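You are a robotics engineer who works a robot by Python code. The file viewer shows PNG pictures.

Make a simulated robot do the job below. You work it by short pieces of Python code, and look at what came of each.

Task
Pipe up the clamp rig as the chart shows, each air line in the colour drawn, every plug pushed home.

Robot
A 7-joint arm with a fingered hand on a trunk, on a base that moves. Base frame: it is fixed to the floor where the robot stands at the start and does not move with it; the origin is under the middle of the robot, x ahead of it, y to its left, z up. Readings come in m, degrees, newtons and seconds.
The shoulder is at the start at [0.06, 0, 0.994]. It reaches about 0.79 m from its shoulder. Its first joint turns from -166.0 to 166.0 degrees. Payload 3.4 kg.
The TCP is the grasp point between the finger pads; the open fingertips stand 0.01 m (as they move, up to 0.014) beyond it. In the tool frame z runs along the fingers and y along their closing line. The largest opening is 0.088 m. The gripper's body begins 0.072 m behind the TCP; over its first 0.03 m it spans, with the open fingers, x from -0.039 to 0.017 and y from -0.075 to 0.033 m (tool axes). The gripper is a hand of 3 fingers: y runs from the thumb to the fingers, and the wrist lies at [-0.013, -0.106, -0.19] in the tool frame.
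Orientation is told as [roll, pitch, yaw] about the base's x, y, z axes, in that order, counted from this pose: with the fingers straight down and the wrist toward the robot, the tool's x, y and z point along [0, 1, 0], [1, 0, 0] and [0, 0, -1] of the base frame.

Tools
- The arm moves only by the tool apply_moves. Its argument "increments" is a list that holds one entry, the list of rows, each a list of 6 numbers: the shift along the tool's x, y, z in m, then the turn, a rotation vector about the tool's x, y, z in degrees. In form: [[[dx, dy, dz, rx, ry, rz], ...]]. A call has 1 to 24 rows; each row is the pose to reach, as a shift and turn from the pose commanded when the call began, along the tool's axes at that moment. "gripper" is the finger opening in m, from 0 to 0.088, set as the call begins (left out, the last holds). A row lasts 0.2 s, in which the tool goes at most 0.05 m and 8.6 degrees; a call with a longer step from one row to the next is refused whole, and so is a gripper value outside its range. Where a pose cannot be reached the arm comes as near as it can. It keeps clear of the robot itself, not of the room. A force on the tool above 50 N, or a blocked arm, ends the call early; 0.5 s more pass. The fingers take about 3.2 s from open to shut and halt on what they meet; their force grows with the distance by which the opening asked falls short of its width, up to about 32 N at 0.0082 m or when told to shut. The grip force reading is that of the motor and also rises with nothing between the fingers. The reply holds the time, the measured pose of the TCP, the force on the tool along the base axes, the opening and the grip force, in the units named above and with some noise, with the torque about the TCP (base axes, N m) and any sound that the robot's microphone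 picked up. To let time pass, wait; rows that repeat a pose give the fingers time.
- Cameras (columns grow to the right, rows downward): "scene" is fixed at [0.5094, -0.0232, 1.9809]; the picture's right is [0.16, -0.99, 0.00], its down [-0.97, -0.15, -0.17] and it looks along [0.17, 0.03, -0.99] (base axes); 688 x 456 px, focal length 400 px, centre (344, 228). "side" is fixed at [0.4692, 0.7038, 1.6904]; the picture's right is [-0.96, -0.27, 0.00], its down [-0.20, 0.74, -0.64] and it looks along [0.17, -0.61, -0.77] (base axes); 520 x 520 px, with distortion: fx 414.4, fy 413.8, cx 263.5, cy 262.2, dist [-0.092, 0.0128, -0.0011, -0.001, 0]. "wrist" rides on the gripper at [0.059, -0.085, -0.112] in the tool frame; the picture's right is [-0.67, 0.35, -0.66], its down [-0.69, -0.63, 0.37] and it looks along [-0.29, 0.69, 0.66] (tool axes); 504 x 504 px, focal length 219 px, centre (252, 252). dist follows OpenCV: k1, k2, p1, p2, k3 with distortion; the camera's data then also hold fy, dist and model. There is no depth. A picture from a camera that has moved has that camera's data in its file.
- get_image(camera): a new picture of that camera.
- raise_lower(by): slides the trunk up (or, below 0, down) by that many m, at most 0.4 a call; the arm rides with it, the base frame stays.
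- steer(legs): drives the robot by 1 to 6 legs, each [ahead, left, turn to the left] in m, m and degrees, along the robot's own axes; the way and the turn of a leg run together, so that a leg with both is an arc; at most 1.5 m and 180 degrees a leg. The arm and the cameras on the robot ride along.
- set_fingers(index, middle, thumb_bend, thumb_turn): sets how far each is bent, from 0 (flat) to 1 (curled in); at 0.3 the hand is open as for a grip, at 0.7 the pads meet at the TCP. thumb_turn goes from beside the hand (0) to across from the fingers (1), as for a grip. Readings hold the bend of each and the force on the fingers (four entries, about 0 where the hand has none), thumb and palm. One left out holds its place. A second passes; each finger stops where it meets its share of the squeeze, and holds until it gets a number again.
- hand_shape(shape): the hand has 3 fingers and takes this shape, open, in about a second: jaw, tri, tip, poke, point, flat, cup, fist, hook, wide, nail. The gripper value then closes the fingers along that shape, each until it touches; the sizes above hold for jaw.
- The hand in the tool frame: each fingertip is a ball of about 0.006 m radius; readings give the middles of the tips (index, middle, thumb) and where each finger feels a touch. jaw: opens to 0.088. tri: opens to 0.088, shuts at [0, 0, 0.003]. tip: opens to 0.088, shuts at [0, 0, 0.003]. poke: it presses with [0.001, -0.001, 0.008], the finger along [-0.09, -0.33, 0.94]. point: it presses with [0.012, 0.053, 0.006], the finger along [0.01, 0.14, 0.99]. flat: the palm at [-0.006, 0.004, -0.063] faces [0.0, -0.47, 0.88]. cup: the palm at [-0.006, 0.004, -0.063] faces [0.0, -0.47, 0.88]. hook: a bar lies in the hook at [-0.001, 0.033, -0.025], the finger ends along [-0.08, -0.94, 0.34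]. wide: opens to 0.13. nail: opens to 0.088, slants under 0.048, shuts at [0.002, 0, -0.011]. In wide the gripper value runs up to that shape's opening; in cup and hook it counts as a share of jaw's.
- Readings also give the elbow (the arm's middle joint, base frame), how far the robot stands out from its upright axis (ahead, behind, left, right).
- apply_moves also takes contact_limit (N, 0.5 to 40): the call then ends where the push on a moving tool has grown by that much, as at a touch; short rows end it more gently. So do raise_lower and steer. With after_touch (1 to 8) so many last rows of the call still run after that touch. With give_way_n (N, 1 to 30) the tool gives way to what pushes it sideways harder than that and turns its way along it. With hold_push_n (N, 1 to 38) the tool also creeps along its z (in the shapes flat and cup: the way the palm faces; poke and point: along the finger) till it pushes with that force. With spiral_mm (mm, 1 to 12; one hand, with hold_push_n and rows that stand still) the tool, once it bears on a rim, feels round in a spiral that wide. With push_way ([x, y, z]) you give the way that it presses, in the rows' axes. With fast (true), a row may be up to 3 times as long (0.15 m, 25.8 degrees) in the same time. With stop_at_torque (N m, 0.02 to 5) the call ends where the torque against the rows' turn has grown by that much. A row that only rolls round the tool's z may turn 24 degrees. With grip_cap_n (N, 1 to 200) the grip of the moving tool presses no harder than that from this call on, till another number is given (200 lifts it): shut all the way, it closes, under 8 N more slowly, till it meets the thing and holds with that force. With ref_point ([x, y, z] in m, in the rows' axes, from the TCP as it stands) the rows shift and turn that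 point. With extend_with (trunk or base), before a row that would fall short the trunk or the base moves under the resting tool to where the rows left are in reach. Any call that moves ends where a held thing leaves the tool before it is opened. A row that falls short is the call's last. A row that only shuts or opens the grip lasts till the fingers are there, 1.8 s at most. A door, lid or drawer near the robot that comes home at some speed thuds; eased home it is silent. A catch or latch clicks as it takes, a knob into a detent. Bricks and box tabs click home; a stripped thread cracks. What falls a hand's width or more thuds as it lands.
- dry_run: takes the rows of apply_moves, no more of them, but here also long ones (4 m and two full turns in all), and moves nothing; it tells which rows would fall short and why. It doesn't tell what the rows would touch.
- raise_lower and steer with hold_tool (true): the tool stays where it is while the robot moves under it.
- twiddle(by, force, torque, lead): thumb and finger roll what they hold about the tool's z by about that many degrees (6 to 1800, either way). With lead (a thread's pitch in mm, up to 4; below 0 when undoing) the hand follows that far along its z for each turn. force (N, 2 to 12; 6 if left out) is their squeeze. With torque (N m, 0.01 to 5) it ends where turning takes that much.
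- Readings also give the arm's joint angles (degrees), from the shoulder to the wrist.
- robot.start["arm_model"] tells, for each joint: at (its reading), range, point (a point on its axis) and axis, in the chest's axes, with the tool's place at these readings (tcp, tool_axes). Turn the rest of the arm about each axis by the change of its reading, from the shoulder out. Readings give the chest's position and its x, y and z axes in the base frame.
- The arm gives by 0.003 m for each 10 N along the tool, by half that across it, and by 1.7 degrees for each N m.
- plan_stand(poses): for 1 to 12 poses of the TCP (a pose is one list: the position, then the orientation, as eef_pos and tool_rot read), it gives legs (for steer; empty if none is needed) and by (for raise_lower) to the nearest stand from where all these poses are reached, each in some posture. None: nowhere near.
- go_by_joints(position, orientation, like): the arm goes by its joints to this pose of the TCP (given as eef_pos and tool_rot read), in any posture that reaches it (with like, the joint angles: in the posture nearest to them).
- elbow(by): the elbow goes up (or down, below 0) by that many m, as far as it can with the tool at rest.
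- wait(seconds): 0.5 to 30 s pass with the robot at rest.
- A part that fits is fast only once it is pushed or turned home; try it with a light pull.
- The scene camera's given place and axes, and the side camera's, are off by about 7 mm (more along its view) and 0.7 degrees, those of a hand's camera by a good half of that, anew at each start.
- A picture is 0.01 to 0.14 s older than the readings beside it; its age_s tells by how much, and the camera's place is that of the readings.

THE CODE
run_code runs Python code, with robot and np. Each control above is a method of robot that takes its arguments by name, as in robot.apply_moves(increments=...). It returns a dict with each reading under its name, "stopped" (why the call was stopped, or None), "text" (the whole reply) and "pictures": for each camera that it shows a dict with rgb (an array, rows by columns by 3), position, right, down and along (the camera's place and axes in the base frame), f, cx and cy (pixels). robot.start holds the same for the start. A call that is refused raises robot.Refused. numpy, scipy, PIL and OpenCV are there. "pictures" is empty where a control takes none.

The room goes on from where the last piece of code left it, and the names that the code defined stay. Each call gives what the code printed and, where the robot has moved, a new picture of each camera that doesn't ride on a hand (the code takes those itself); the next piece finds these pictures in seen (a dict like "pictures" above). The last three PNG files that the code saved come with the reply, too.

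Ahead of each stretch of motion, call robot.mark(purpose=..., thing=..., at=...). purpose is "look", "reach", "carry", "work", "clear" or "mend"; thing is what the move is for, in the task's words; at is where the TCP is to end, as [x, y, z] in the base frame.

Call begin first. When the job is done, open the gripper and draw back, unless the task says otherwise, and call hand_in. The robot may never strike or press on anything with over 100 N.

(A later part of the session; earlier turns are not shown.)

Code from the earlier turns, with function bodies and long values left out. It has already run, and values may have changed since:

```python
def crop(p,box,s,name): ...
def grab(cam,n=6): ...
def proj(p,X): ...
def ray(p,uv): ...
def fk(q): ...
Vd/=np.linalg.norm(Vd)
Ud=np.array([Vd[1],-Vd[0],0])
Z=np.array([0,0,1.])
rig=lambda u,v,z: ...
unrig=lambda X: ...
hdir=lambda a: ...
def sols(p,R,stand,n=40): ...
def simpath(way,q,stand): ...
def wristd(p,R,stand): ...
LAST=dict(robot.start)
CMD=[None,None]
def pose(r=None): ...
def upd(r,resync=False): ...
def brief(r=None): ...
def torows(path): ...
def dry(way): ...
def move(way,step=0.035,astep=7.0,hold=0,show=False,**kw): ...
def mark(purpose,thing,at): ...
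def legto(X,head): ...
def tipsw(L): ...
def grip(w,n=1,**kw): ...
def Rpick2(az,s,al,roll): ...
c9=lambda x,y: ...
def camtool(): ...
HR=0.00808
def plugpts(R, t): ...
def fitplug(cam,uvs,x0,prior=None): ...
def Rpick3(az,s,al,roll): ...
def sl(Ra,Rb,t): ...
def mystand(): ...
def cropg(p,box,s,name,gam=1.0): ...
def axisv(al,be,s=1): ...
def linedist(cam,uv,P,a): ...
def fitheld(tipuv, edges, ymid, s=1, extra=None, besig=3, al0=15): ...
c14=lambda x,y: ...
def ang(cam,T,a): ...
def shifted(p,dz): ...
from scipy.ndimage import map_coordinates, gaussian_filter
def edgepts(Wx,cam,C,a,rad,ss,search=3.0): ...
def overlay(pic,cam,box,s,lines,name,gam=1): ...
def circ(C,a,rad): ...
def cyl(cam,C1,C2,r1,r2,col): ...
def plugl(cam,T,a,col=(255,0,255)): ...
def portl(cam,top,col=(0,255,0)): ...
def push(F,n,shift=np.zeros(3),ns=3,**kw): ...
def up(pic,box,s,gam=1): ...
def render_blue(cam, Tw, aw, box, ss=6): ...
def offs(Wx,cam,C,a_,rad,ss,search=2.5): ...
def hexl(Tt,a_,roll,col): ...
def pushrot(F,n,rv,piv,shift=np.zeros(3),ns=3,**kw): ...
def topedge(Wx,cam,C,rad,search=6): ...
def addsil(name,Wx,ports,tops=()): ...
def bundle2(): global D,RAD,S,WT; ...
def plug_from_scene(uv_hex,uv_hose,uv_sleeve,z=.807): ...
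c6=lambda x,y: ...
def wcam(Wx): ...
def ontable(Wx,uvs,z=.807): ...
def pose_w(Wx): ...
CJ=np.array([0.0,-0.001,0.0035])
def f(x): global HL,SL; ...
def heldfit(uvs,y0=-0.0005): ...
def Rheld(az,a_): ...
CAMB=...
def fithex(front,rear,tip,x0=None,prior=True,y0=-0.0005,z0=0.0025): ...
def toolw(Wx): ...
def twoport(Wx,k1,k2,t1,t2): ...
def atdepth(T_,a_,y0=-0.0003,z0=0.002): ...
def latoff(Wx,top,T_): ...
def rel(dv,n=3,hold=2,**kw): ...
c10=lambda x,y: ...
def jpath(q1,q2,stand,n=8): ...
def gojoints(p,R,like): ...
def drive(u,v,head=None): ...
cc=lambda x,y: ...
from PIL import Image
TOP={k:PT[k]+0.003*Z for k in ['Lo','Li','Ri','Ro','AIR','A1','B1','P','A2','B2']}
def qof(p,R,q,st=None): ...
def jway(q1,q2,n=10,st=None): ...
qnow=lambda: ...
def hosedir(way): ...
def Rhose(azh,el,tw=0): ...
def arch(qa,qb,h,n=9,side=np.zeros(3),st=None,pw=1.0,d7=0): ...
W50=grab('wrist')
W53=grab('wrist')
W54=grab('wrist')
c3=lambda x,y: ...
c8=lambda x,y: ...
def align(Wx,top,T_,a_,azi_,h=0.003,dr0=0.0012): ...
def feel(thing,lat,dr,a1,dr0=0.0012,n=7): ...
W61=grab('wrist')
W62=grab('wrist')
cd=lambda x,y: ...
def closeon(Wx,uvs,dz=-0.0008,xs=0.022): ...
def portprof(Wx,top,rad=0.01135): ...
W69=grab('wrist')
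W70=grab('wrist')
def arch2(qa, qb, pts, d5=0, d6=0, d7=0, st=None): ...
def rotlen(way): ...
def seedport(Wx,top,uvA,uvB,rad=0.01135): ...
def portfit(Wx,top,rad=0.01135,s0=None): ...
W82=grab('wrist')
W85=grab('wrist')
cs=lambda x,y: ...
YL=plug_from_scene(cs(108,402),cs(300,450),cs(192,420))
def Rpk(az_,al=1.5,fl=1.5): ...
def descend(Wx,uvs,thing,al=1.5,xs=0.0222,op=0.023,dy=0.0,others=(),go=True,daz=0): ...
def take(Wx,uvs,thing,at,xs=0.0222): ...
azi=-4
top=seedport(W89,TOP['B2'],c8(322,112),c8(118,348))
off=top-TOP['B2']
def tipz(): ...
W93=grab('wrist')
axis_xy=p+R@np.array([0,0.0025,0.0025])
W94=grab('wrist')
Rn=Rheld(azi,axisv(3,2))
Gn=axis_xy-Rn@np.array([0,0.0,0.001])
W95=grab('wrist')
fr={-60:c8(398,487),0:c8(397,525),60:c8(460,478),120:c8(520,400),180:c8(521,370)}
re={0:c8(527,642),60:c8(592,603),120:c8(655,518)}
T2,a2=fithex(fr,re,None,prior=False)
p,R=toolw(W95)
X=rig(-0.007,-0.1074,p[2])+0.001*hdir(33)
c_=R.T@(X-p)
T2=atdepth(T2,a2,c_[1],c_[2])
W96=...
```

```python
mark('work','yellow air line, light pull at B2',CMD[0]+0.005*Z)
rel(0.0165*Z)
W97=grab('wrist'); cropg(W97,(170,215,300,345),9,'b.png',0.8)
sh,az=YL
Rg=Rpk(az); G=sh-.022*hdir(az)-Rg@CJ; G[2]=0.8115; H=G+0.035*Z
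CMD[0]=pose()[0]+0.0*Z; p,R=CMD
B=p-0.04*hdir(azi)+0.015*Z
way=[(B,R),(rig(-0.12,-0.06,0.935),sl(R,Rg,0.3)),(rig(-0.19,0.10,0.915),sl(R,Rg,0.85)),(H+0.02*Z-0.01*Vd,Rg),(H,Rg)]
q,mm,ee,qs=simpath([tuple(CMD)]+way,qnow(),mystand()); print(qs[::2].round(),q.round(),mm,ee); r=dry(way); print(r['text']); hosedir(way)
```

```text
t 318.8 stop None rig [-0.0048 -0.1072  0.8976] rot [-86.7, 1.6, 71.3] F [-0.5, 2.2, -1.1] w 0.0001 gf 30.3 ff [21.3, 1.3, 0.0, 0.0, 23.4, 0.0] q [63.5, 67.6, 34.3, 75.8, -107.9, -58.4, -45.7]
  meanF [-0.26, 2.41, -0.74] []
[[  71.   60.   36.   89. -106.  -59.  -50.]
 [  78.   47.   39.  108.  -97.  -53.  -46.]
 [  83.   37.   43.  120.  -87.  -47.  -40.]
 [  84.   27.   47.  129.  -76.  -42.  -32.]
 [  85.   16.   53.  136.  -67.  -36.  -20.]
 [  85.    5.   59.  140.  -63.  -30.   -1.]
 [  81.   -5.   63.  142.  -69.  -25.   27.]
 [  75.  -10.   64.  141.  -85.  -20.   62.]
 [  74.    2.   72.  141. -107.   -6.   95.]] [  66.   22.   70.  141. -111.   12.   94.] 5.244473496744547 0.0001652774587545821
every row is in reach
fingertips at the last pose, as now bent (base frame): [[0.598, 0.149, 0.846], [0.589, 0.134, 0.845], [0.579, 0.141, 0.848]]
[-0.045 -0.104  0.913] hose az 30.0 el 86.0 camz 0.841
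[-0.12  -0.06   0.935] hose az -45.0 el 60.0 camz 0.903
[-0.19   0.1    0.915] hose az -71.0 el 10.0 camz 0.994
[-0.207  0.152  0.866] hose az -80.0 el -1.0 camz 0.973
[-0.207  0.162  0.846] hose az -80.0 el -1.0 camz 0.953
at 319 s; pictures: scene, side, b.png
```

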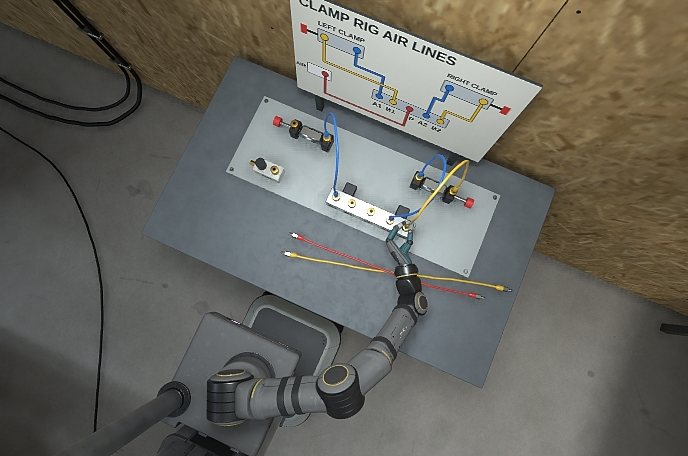

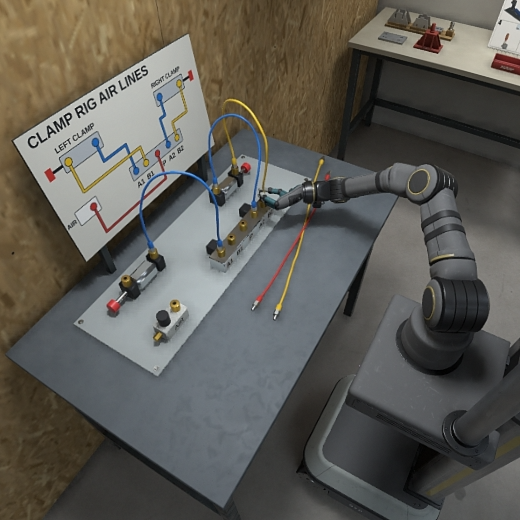

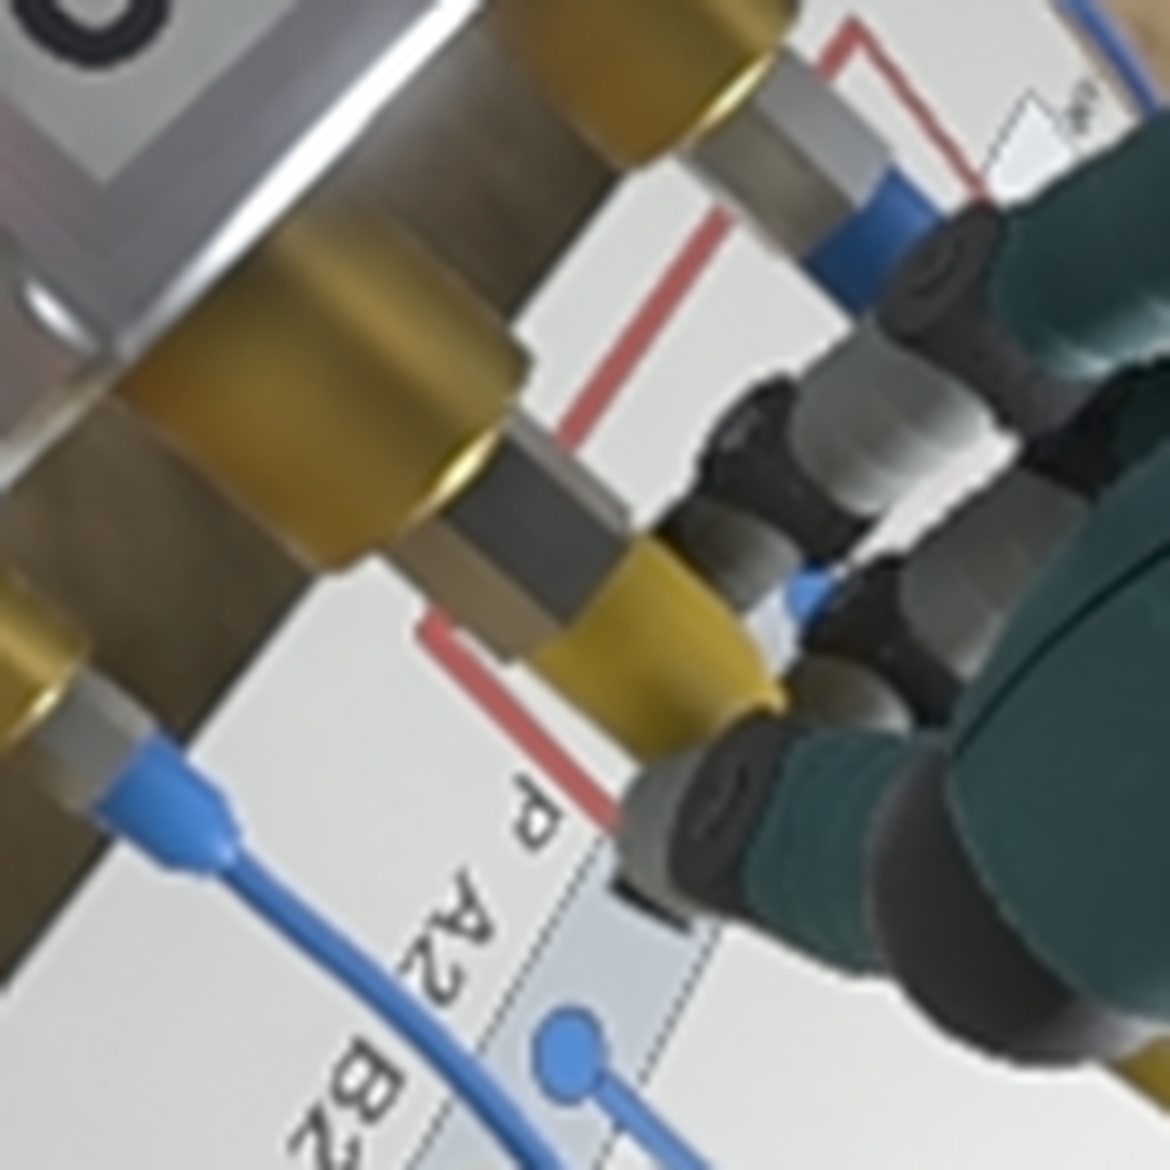

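```python
rel(0.003*Z,n=1)
W97=grab('wrist'); cropg(W97,(170,215,300,345),9,'b.png',0.8)
CMD[0]=pose()[0]; p,R=CMD; st=mystand()
a=axisv(3.5,-4); T=np.array([0.037,0,0.003]); Rl=Rheld(-10,a); Gl=TOP['Lo']+0.012*Z-Rl@T
print(unrig(Gl-0.03*Z+CAMB@Rl.T).min(0),unrig(Gl-0.03*Z+CAMB@Rl.T).max(0))
carry=[(G,Rg),(G+0.02*Z,Rg),(rig(-0.25,0.36,0.86),Rg),(rig(-0.27,0.575,0.88),sl(Rg,Rl,0.1)),(rig(-0.12,0.54,0.95),sl(Rg,Rl,0.45)),(rig(0.03,0.42,0.99),sl(Rg,Rl,0.85)),(Gl+0.06*Z-0.015*Ud+0.015*Vd,Rl),(Gl,Rl)]
for seed in (q,[10,5,20,140,60,-20,-50],[30,10,40,140,30,-10,-30],[-20,10,-20,140,0,-20,0]):
    qp,e=qof(H,Rg,seed); qg=simpath([(H,Rg),(G,Rg)],qp,st)[0]; q_,mm,ee,qs=simpath(carry,qg,st); print(qp.round(),qg.round(),'->',q_.round(),round(mm,1),round(ee,4))
print(qs[::2].round())
```

```text
t 320.1 stop None rig [-0.0045 -0.1069  0.8992] rot [-86.7, 1.6, 71.3] F [-0.3, 1.8, -5.5] w 0.0001 gf 29.8 ff [20.4, 0.1, 0.0, 0.0, 24.2, 0.1] q [63.5, 67.3, 34.3, 75.9, -107.9, -58.4, -45.4]
  meanF [0.33, 2.1, -3.59] []
[-0.0166  0.2242  0.8136] [0.0221 0.2634 0.8509]
[  66.   22.   70.  141. -111.   12.   94.] [  64.   38.   66.  140. -125.   24.   98.] -> [  17.  118.  118.   61. -164.   11.  -49.] 0.0 0.0401
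[ 48.  13.  51. 141.  32.  -4. -43.] [ 44.  23.  46. 140.  30. -13. -46.] -> [ -2.  68.  20.  63. -27. -37. -81.] 5.2 0.0001
[ 44.  12.  47. 141.  17.  -4. -28.] [ 36.  20.  38. 140.  17. -12. -31.] -> [ -9.  66.   8.  63. -24. -39. -74.] 5.2 0.0002
[ 13.   8.  15. 141. -46.  -6.  39.] [ -3.  16.  -1. 140. -28. -13.  22.] -> [-46.  90. -72.  63.   8. -44. -18.] 5.3 0.0002
[[   4.   10.    6.  141.  -36.   -8.   30.]
 [ -37.    7.  -22.  142.   -4.   -4.   11.]
 [ -95.   18.  -62.  137.   24.    2.    6.]
 [-110.   33.  -67.  127.   30.   12.   16.]
 [-115.   49.  -67.  110.   32.   24.   27.]
 [-112.   61.  -67.   91.   31.   36.   35.]
 [-110.   64.  -68.   83.   29.   38.   34.]
 [-107.   66.  -70.   80.   25.   36.   29.]
 [-102.   67.  -71.   78.   21.   32.   22.]
 [ -98.   67.  -71.   77.   18.   26.   15.]
 [ -95.   67.  -71.   78.   15.   19.    9.]
 [ -93.   67.  -71.   82.   11.    9.    3.]
 [ -90.   67.  -71.   86.    7.   -2.   -2.]
 [ -84.   68.  -72.   88.    3.  -15.   -6.]
 [ -76.   72.  -72.   87.    0.  -27.   -8.]
 [ -61.   78.  -73.   78.   -2.  -39.  -10.]
 [ -50.   84.  -73.   68.    2.  -44.  -13.]]
at 321 s; pictures: scene, side, b.png
```

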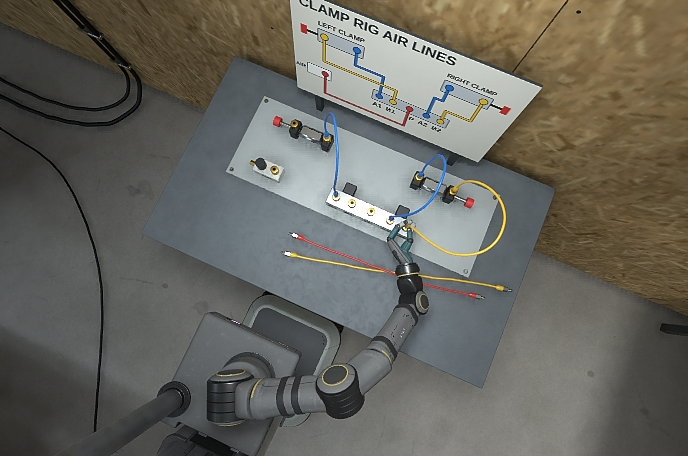

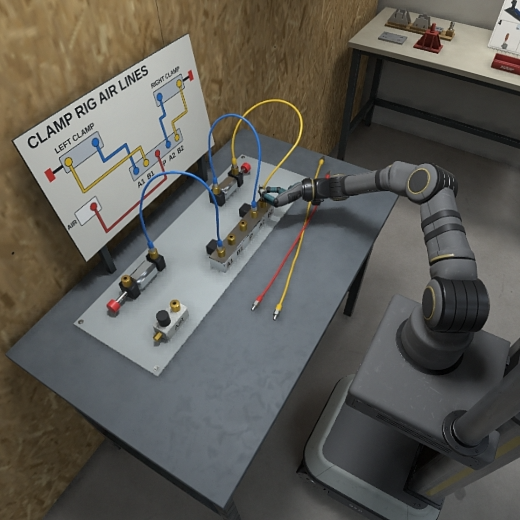

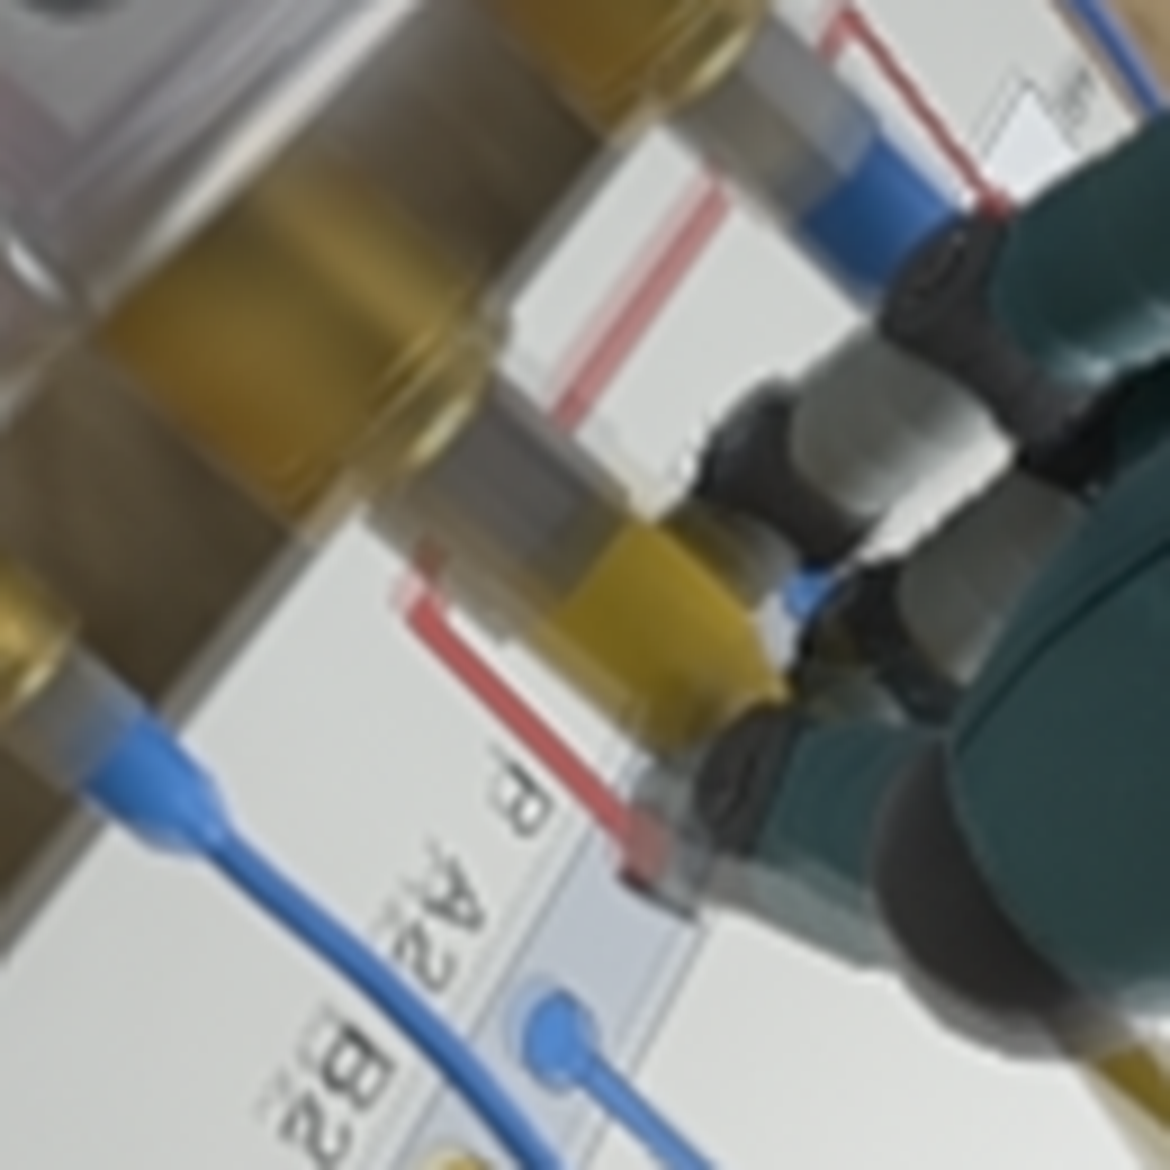

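```python
mark('clear','yellow air line, plug in B2',B)
grip(0.032,1,grip_cap_n=10)
W98=grab('wrist'); cropg(W98,(170,215,300,345),9,'b.png',0.8); print(LAST['text'])
```

```text
t 323.6 stop None rig [-0.0013 -0.1083  0.9082] rot [-87.7, 1.7, 71.2] F [0.9, 0.0, 0.0] w 0.032 gf 0.0 ff [0.0, 0.0, 0.0, 0.0, 0.0, 0.0] q [63.1, 67.3, 34.5, 74.7, -107.8, -58.8, -45.2]
  tips [[0.0053, 0.0216, 0.0028], [-0.0092, 0.0219, 0.0023], [0.0, -0.0228, 0.0031]] touch None
clock: 323.6
eef_pos: [0.7193, -0.171, 0.9082]
tool_rot: [-87.7, 1.7, 71.2]
contact_force: [0.9, 0.0, 0.0]
mean force: [0.73, -0.39, -1.42]
torque: [0.01, 0.03, -0.02]
grip_width: 0.032
gripper_force: 0.0
shape: jaw
bend: [0.55, 0.56, 0.56, 1.0]
finger forces: [0.0, 0.0, 0.0, 0.0, 0.0, 0.0]
fingertips: [[0.0053, 0.0216, 0.0028], [-0.0092, 0.0219, 0.0023], [0.0, -0.0228, 0.0031]]
joint angles: [63.1, 67.3, 34.5, 74.7, -107.8, -58.8, -45.2]
elbow: [0.3016, -0.0498, 1.1097]
joints allow a turn about the tool's z of: [360.0, -350.0]
trunk travel left (down, up): [-0.507, 0.083]
robot x, y, heading: [0.1723, 0.207, -14.7]
stands out: [0.637, 0.256, 0.275, 0.379]
chest position: [0.1732, 0.2068, 1.0334]
chest axes: [[0.9672, -0.2539, 0.0002], [0.2539, 0.9672, 0.0002], [-0.0002, -0.0001, 1.0]]
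at 325 s; pictures: scene, side, b.png
```

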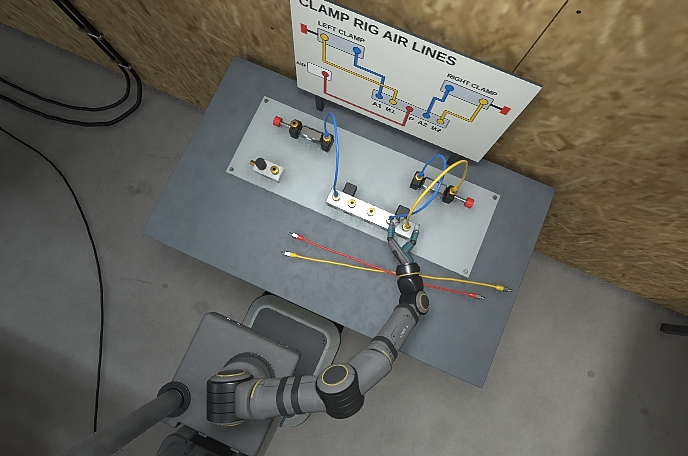

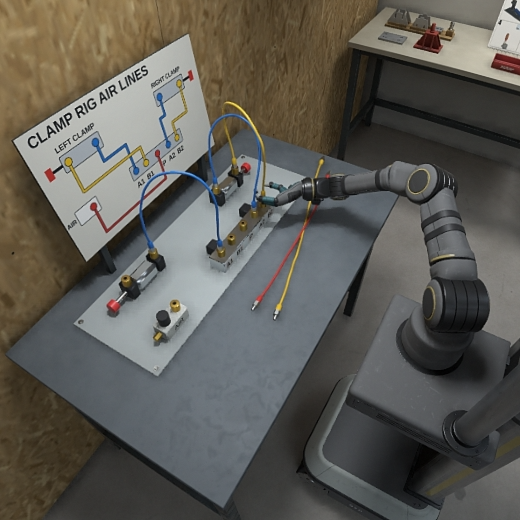

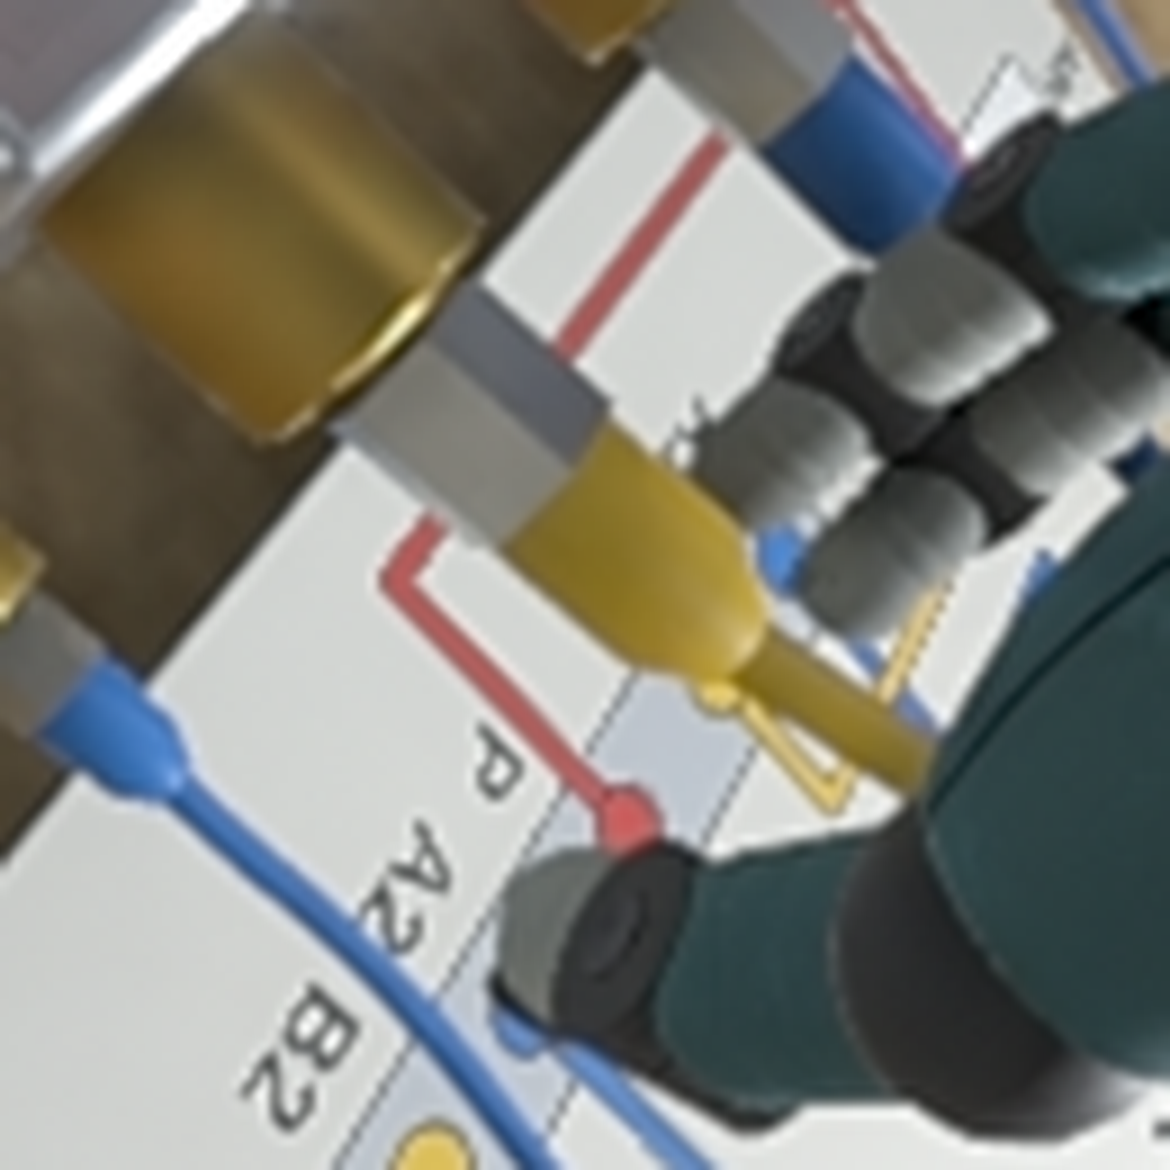

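```python
def zon(Wx,uv,C,rad):
    cam=wcam(Wx); o,v=ray(cam,uv); d=(C-o)[:2]; vh=np.linalg.norm(v[:2]); u_=v[:2]/vh; s_=d@u_; l=u_[0]*d[1]-u_[1]*d[0]
    return o[2]+v[2]/vh*(s_-np.sqrt(max(rad**2-l**2,0)))
def hexheight(Wx,k,pc,hc):
    C=seedport(Wx,TOP[k],*pc); zp=np.mean([zon(Wx,u,C,0) for u in pc]); zh=[zon(Wx,u,C,HR)-zp for u in hc]; print(k,'hex rear over port top (mm)',np.round(np.array(zh)*1e3,1),np.round(np.mean(zh)*1e3,1))
hexheight(W95,'B2',[c8(528,312),c8(325,530)],[c8(527,642),c8(592,603),c8(655,518)])
hexheight(W96,'B2',[c8(570,395),c8(362,603)],[c8(535,690),c8(598,652),c8(660,570)])
hexheight(W98,'B2',[c8(487,220),c8(267,448)],[c8(478,548),c8(572,470),c8(612,405)])
hexheight(W70,'A2',[c8(535,365),c8(342,592)],[c8(540,680),c8(598,642),c8(655,548)])
hexheight(W54,'A1',[c8(552,300),c8(325,495)],[c8(490,622),c8(552,583),c8(635,503)])
hexheight(W62,'Ri',[c8(568,400),c8(395,650)],[c8(568,708),c8(632,668),c8(680,575)])
hexheight(W85,'Ro',[c8(660,480),c8(510,730)],[c8(730,735),c8(772,640)])
```

```text
range by corners 0.15242490884858864 nominal 0.14553121246757492
B2 hex rear over port top (mm) [16.  16.6 16.5] 16.4
range by corners 0.1531647950948302 nominal 0.14531438654092121
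B2 hex rear over port top (mm) [12.8 13.3 13.2] 13.1
range by corners 0.14421711027453762 nominal 0.14505617120097558
B2 hex rear over port top (mm) [15.4 15.9 16.3] 15.9
range by corners 0.15196781528944667 nominal 0.14663379721556274
A2 hex rear over port top (mm) [14.9 15.4 15. ] 15.1
range by corners 0.15304339313777973 nominal 0.15249319544380754
A1 hex rear over port top (mm) [15.5 15.7 15.5] 15.6
range by corners 0.1462527532845905 nominal 0.14514880677660488
Ri hex rear over port top (mm) [13.2 13.8 13.3] 13.4
range by corners 0.15084968503533072 nominal 0.14682367675638028
Ro hex rear over port top (mm) [12.9 12.4] 12.7
at 325 s; pictures: none, as the robot has not moved
```

```python
from PIL import ImageDraw
def rect(Wx,C,lab,sc=9):
    cam=wcam(Wx); d=(C-cam['position'])*[1,1,0]; d/=np.linalg.norm(d); l=np.cross(d,Z)
    xs=np.arange(-16*sc,16*sc)/sc*1e-3; zs=np.arange(32*sc,-12*sc,-1)/sc*1e-3
    X=(C-0.005*d)+xs[None,:,None]*l+zs[:,None,None]*Z; uv=proj(cam,X.reshape(-1,3))
    im=np.stack([map_coordinates(Wx['f32'][...,ch],[uv[:,1]-.5,uv[:,0]-.5],order=3) for ch in range(3)],1).reshape(len(zs),len(xs),3)
    im=Image.fromarray((255*(np.clip(im,0,255)/255)**0.7).astype(np.uint8)); ImageDraw.Draw(im).text((3,3),lab+' camz %.3f'%cam['position'][2],fill=(255,0,0)); return im
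def sheet(items,name,nc=4):
    ims=[rect(*it) for it in items]; w_,h_=ims[0].size; S_=Image.new('RGB',(w_*nc,h_*((len(ims)+nc-1)//nc)))
    for i,im in enumerate(ims): S_.paste(im,(w_*(i%nc),h_*(i//nc)))
    S_.save(name)
sheet([(W95,TOP['B2'],'B2 unsnapped'),(W96,TOP['B2'],'B2 pressed'),(W98,TOP['B2'],'B2 now'),(W98,TOP['A2'],'A2 now'),
(W69,TOP['A2'],'A2 pressed'),(W70,TOP['A2'],'A2 pull'),(W53,TOP['A1'],'A1 pressed'),(W54,TOP['A1'],'A1 pull'),
(W61,TOP['Ri'],'Ri pressed'),(W62,TOP['Ri'],'Ri pull'),(W82,TOP['Ri'],'Ri later'),(W50,TOP['Li'],'Li later')],'a.png')
```

```text
at 325 s; pictures: a.png
```

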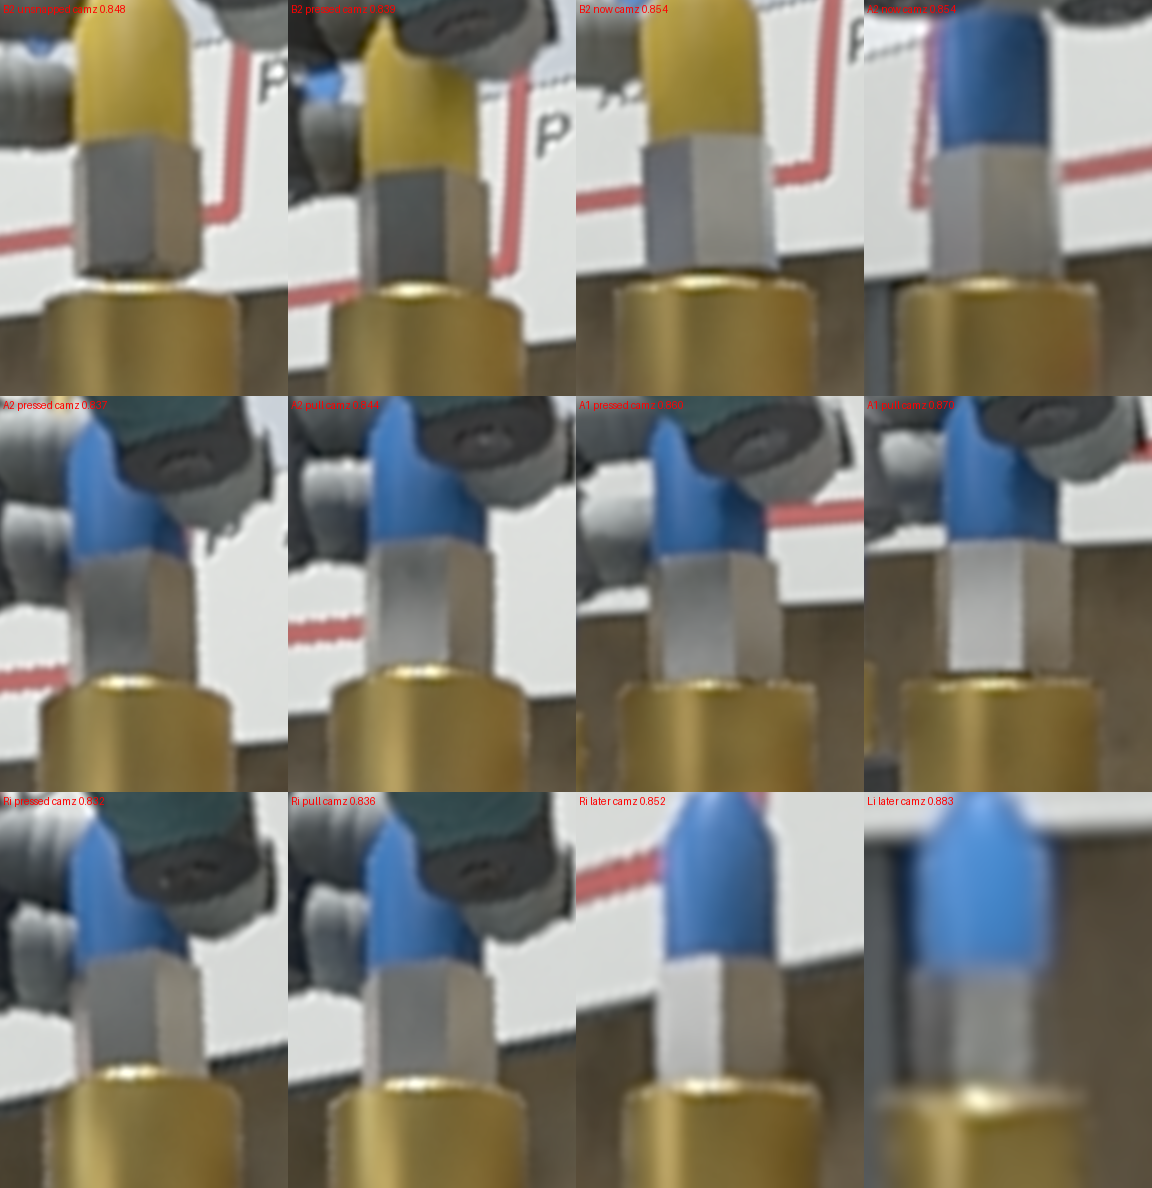

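```python
top=TOP['B2']; X=twoport(W98,'B2','P',seedport(W98,top,c8(487,220),c8(267,448)),TOP['P']+off)+0.001*hdir(33)
p,R=toolw(W98); print(R.T@(X-p))
Gn=X-R@np.array([0,0.0,0.0015]); Gn[2]=top[2]+0.0015+0.0245
CMD[:]=pose_w(W98),pose()[1]
mark('mend','yellow air line, plug into B2',Gn)
move([(Gn,CMD[1])],step=0.007,hold=1,gripper=0.021)
W99=grab('wrist'); cropg(W99,(170,215,300,345),9,'a.png',0.8)
```

```text
range by corners 0.14421711027453762 nominal 0.14505617120097558
B2 by pair [-0.004  -0.1054] by width [-0.0104 -0.1098  0.87  ] P [-0.0003  0.0101  0.87  ] dia 0.023952160827888362 0.022088574148055744 [0.99 1.29 4.22 2.62]
[0.038  0.0054 0.0021]
t 325.9 stop None rig [-0.0072 -0.1034  0.8905] rot [-87.0, 1.7, 71.2] F [-0.1, -0.5, 0.6] w 0.0208 gf 0.0 ff [0.1, 0.1, 0.1, 0.0, 1.1, 0.0] q [63.3, 68.4, 34.0, 76.2, -107.4, -58.6, -47.2]
   off cmd [-0.0021  0.0019 -0.0055] [ 0.2255  0.6624 -0.0208]
at 326 s; pictures: scene, side, a.png
```

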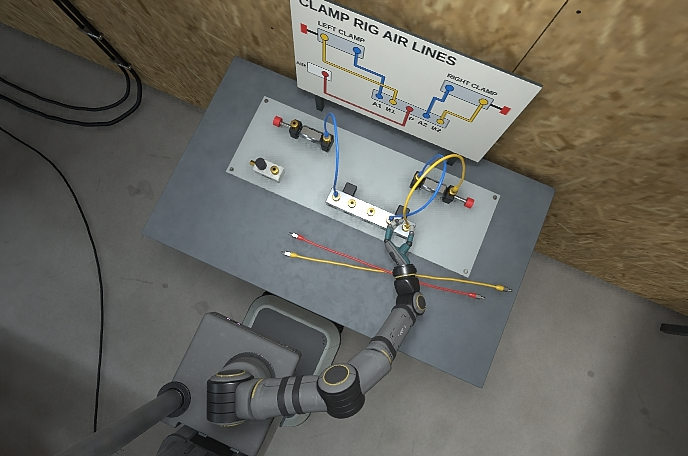

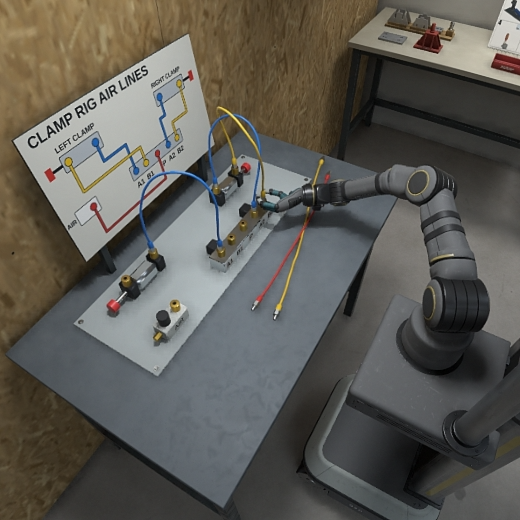

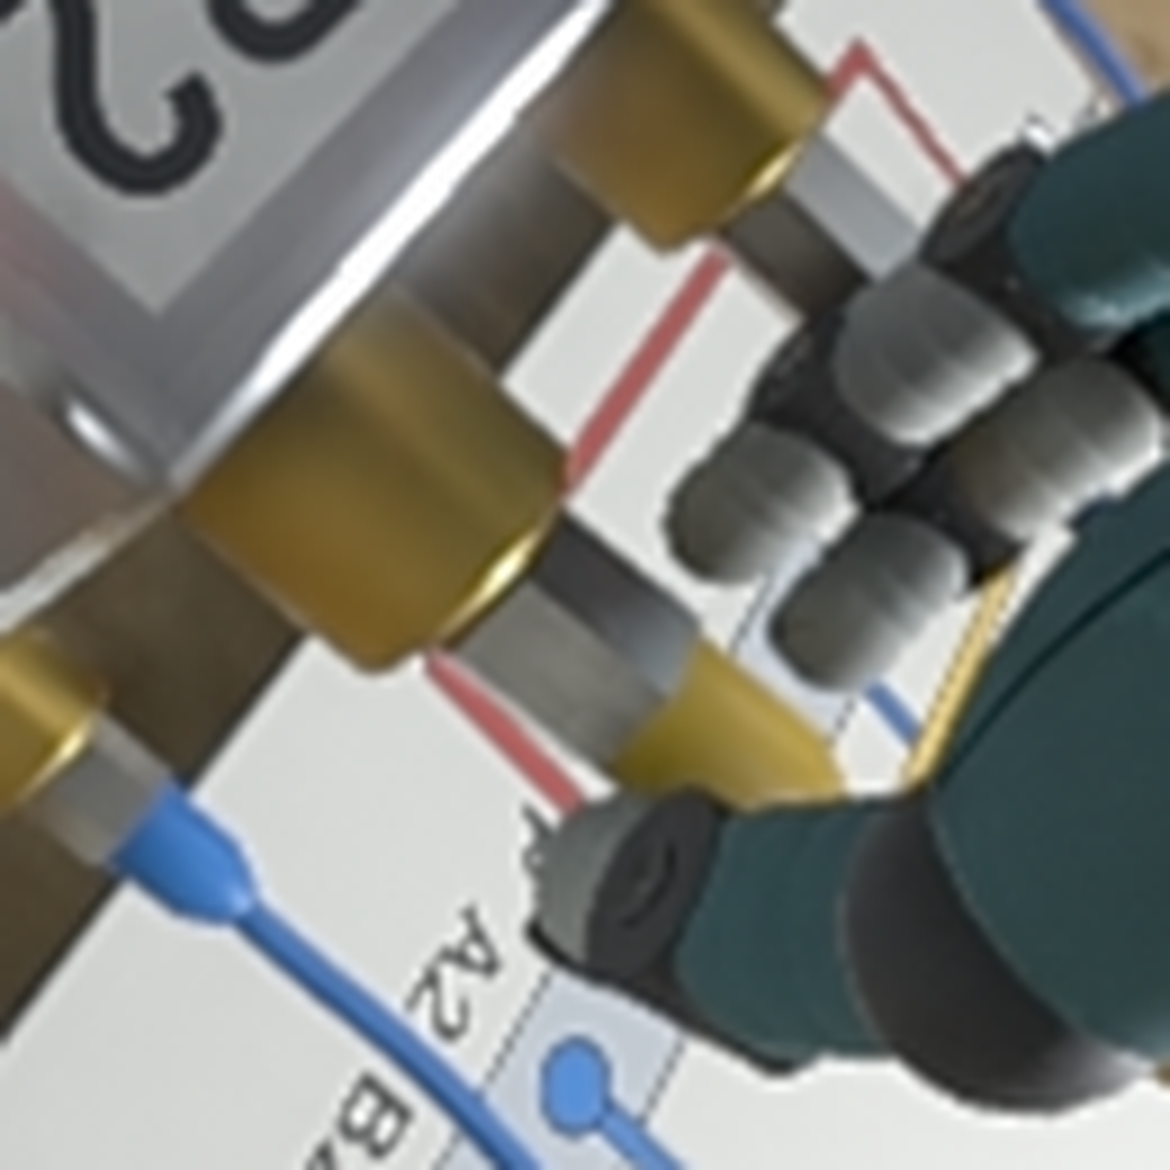

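```python
CMD[:]=pose_w(W99),pose()[1]
move([(rig(-0.0065,-0.108,0.896),CMD[1])],step=0.005,hold=1)
if np.linalg.norm(pose()[0]-CMD[0])<0.003:
    grip(0.0,4,grip_cap_n=24)
    mark('work','yellow air line, plug into B2',CMD[0]-0.004*Z)
    push(22,7)
W100=grab('wrist'); cropg(W100,(170,215,300,345),9,'a.png',0.8); print(LAST['fingertips'])
sheet([(W95,TOP['B2'],'B2 unsnapped'),(W96,TOP['B2'],'B2 pressed'),(W99,TOP['B2'],'B2 before'),(W100,TOP['B2'],'B2 now')],'b.png')
```

```text
t 326.9 stop None rig [-0.0067 -0.1075  0.8964] rot [-87.0, 1.7, 71.2] F [0.9, 0.1, -0.2] w 0.0196 gf 0.2 ff [0.1, 0.1, 0.1, 0.0, 0.0, 0.1] q [63.3, 68.0, 33.7, 75.4, -107.7, -59.0, -46.0]
   off cmd [-0.0001  0.0005  0.0004] [-0.  0.  0.]
t 328.7 stop None rig [-0.0024 -0.1096  0.8968] rot [-87.1, 1.6, 71.1] F [7.1, -5.4, 1.5] w 0.0046 gf 24.2 ff [13.5, 5.2, 0.0, 0.0, 20.0, 0.0] q [62.9, 68.2, 33.7, 74.5, -107.7, -59.0, -45.6]
  tips [[0.0038, 0.0083, 0.0036], [-0.0074, 0.0035, 0.0027], [-0.0006, -0.0058, 0.001]] touch [[0.0054, 0.0072, -0.0011], [-0.0067, 0.0051, -0.0015], [0.0003, -0.0034, -0.0024]]
t 330.5 stop None rig [-0.0009 -0.1087  0.892 ] rot [-87.5, 1.6, 71.1] F [11.6, -7.7, 17.9] w 0.0041 gf 24.4 ff [12.9, 10.6, 0.1, 0.1, 20.2, 0.1] q [62.3, 69.5, 33.4, 73.3, -107.5, -59.3, -46.1]
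  meanF [9.04, -6.99, 14.01] touch [[0.0035, 0.0062, -0.0016], [-0.006, 0.0046, -0.0018], [-0.0016, -0.0044, -0.0036]] | []
[[0.0046, 0.0075, 0.0024], [-0.0074, 0.0035, 0.0027], [-0.0025, -0.0056, 0.0011]]
at 331 s; pictures: scene, side, a.png, b.png
```

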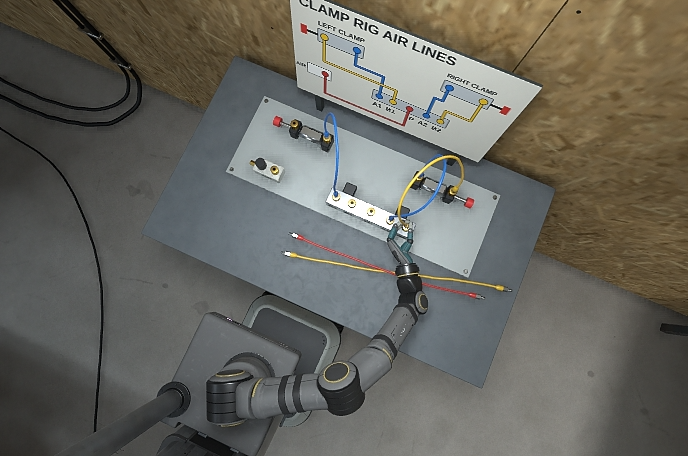

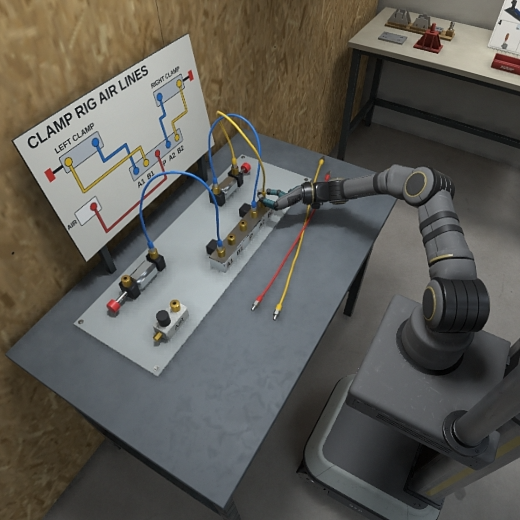

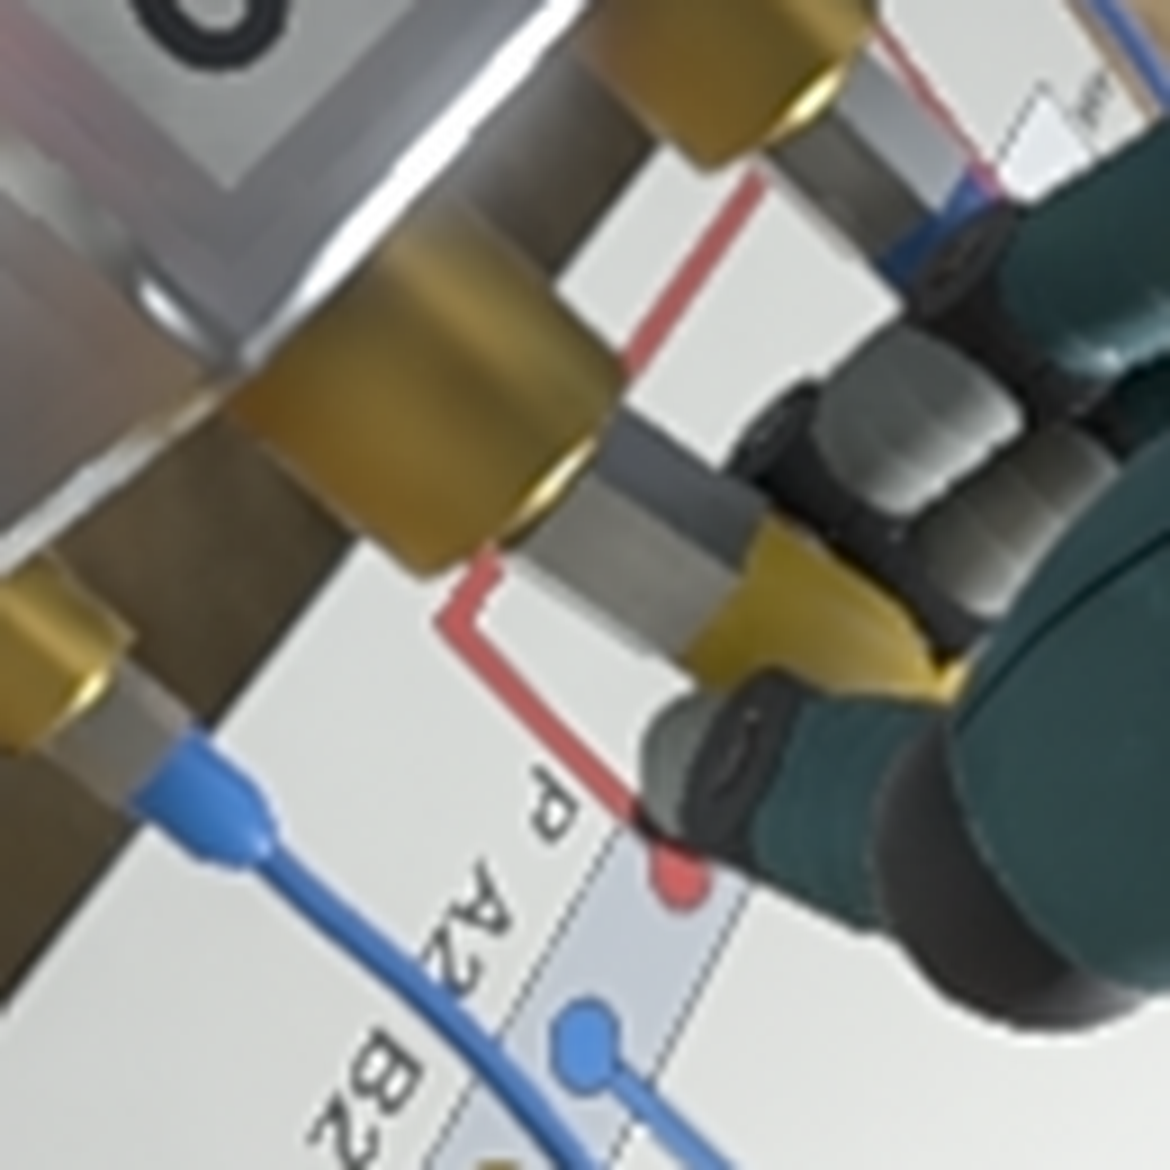

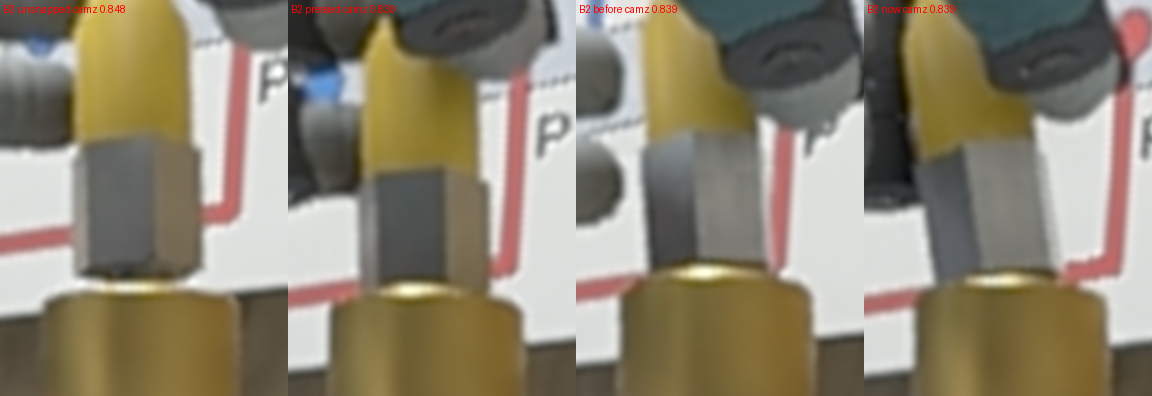

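```python
mark('mend','yellow air line, plug into B2',CMD[0]+0.004*Z)
rel(0.011*Z,n=2,hold=1,gripper=0.022,grip_cap_n=10)
W101=grab('wrist'); cropg(W101,(170,215,300,345),9,'a.png',0.8); print(LAST['fingertips'])
sheet([(W95,TOP['B2'],'B2 unsnapped'),(W96,TOP['B2'],'B2 pressed'),(W98,TOP['B2'],'B2 before'),(W101,TOP['B2'],'B2 now')],'b.png')
Dx=grab('side'); crop(Dx,(235,165,295,225),16,'c.png')
```

```text
t 331.8 stop None rig [-0.0065 -0.1092  0.8942] rot [-86.9, 1.8, 71.2] F [0.9, 0.2, -0.2] w 0.0238 gf 0.1 ff [0.1, 0.1, 0.0, 0.0, 0.0, 0.0] q [63.0, 67.9, 33.4, 75.5, -107.3, -59.1, -46.2]
  meanF None []
[[0.0051, 0.0189, 0.0039], [-0.0094, 0.0174, 0.0027], [0.0002, -0.0186, 0.0022]]
at 332 s; pictures: scene, side, a.png, b.png, c.png
```

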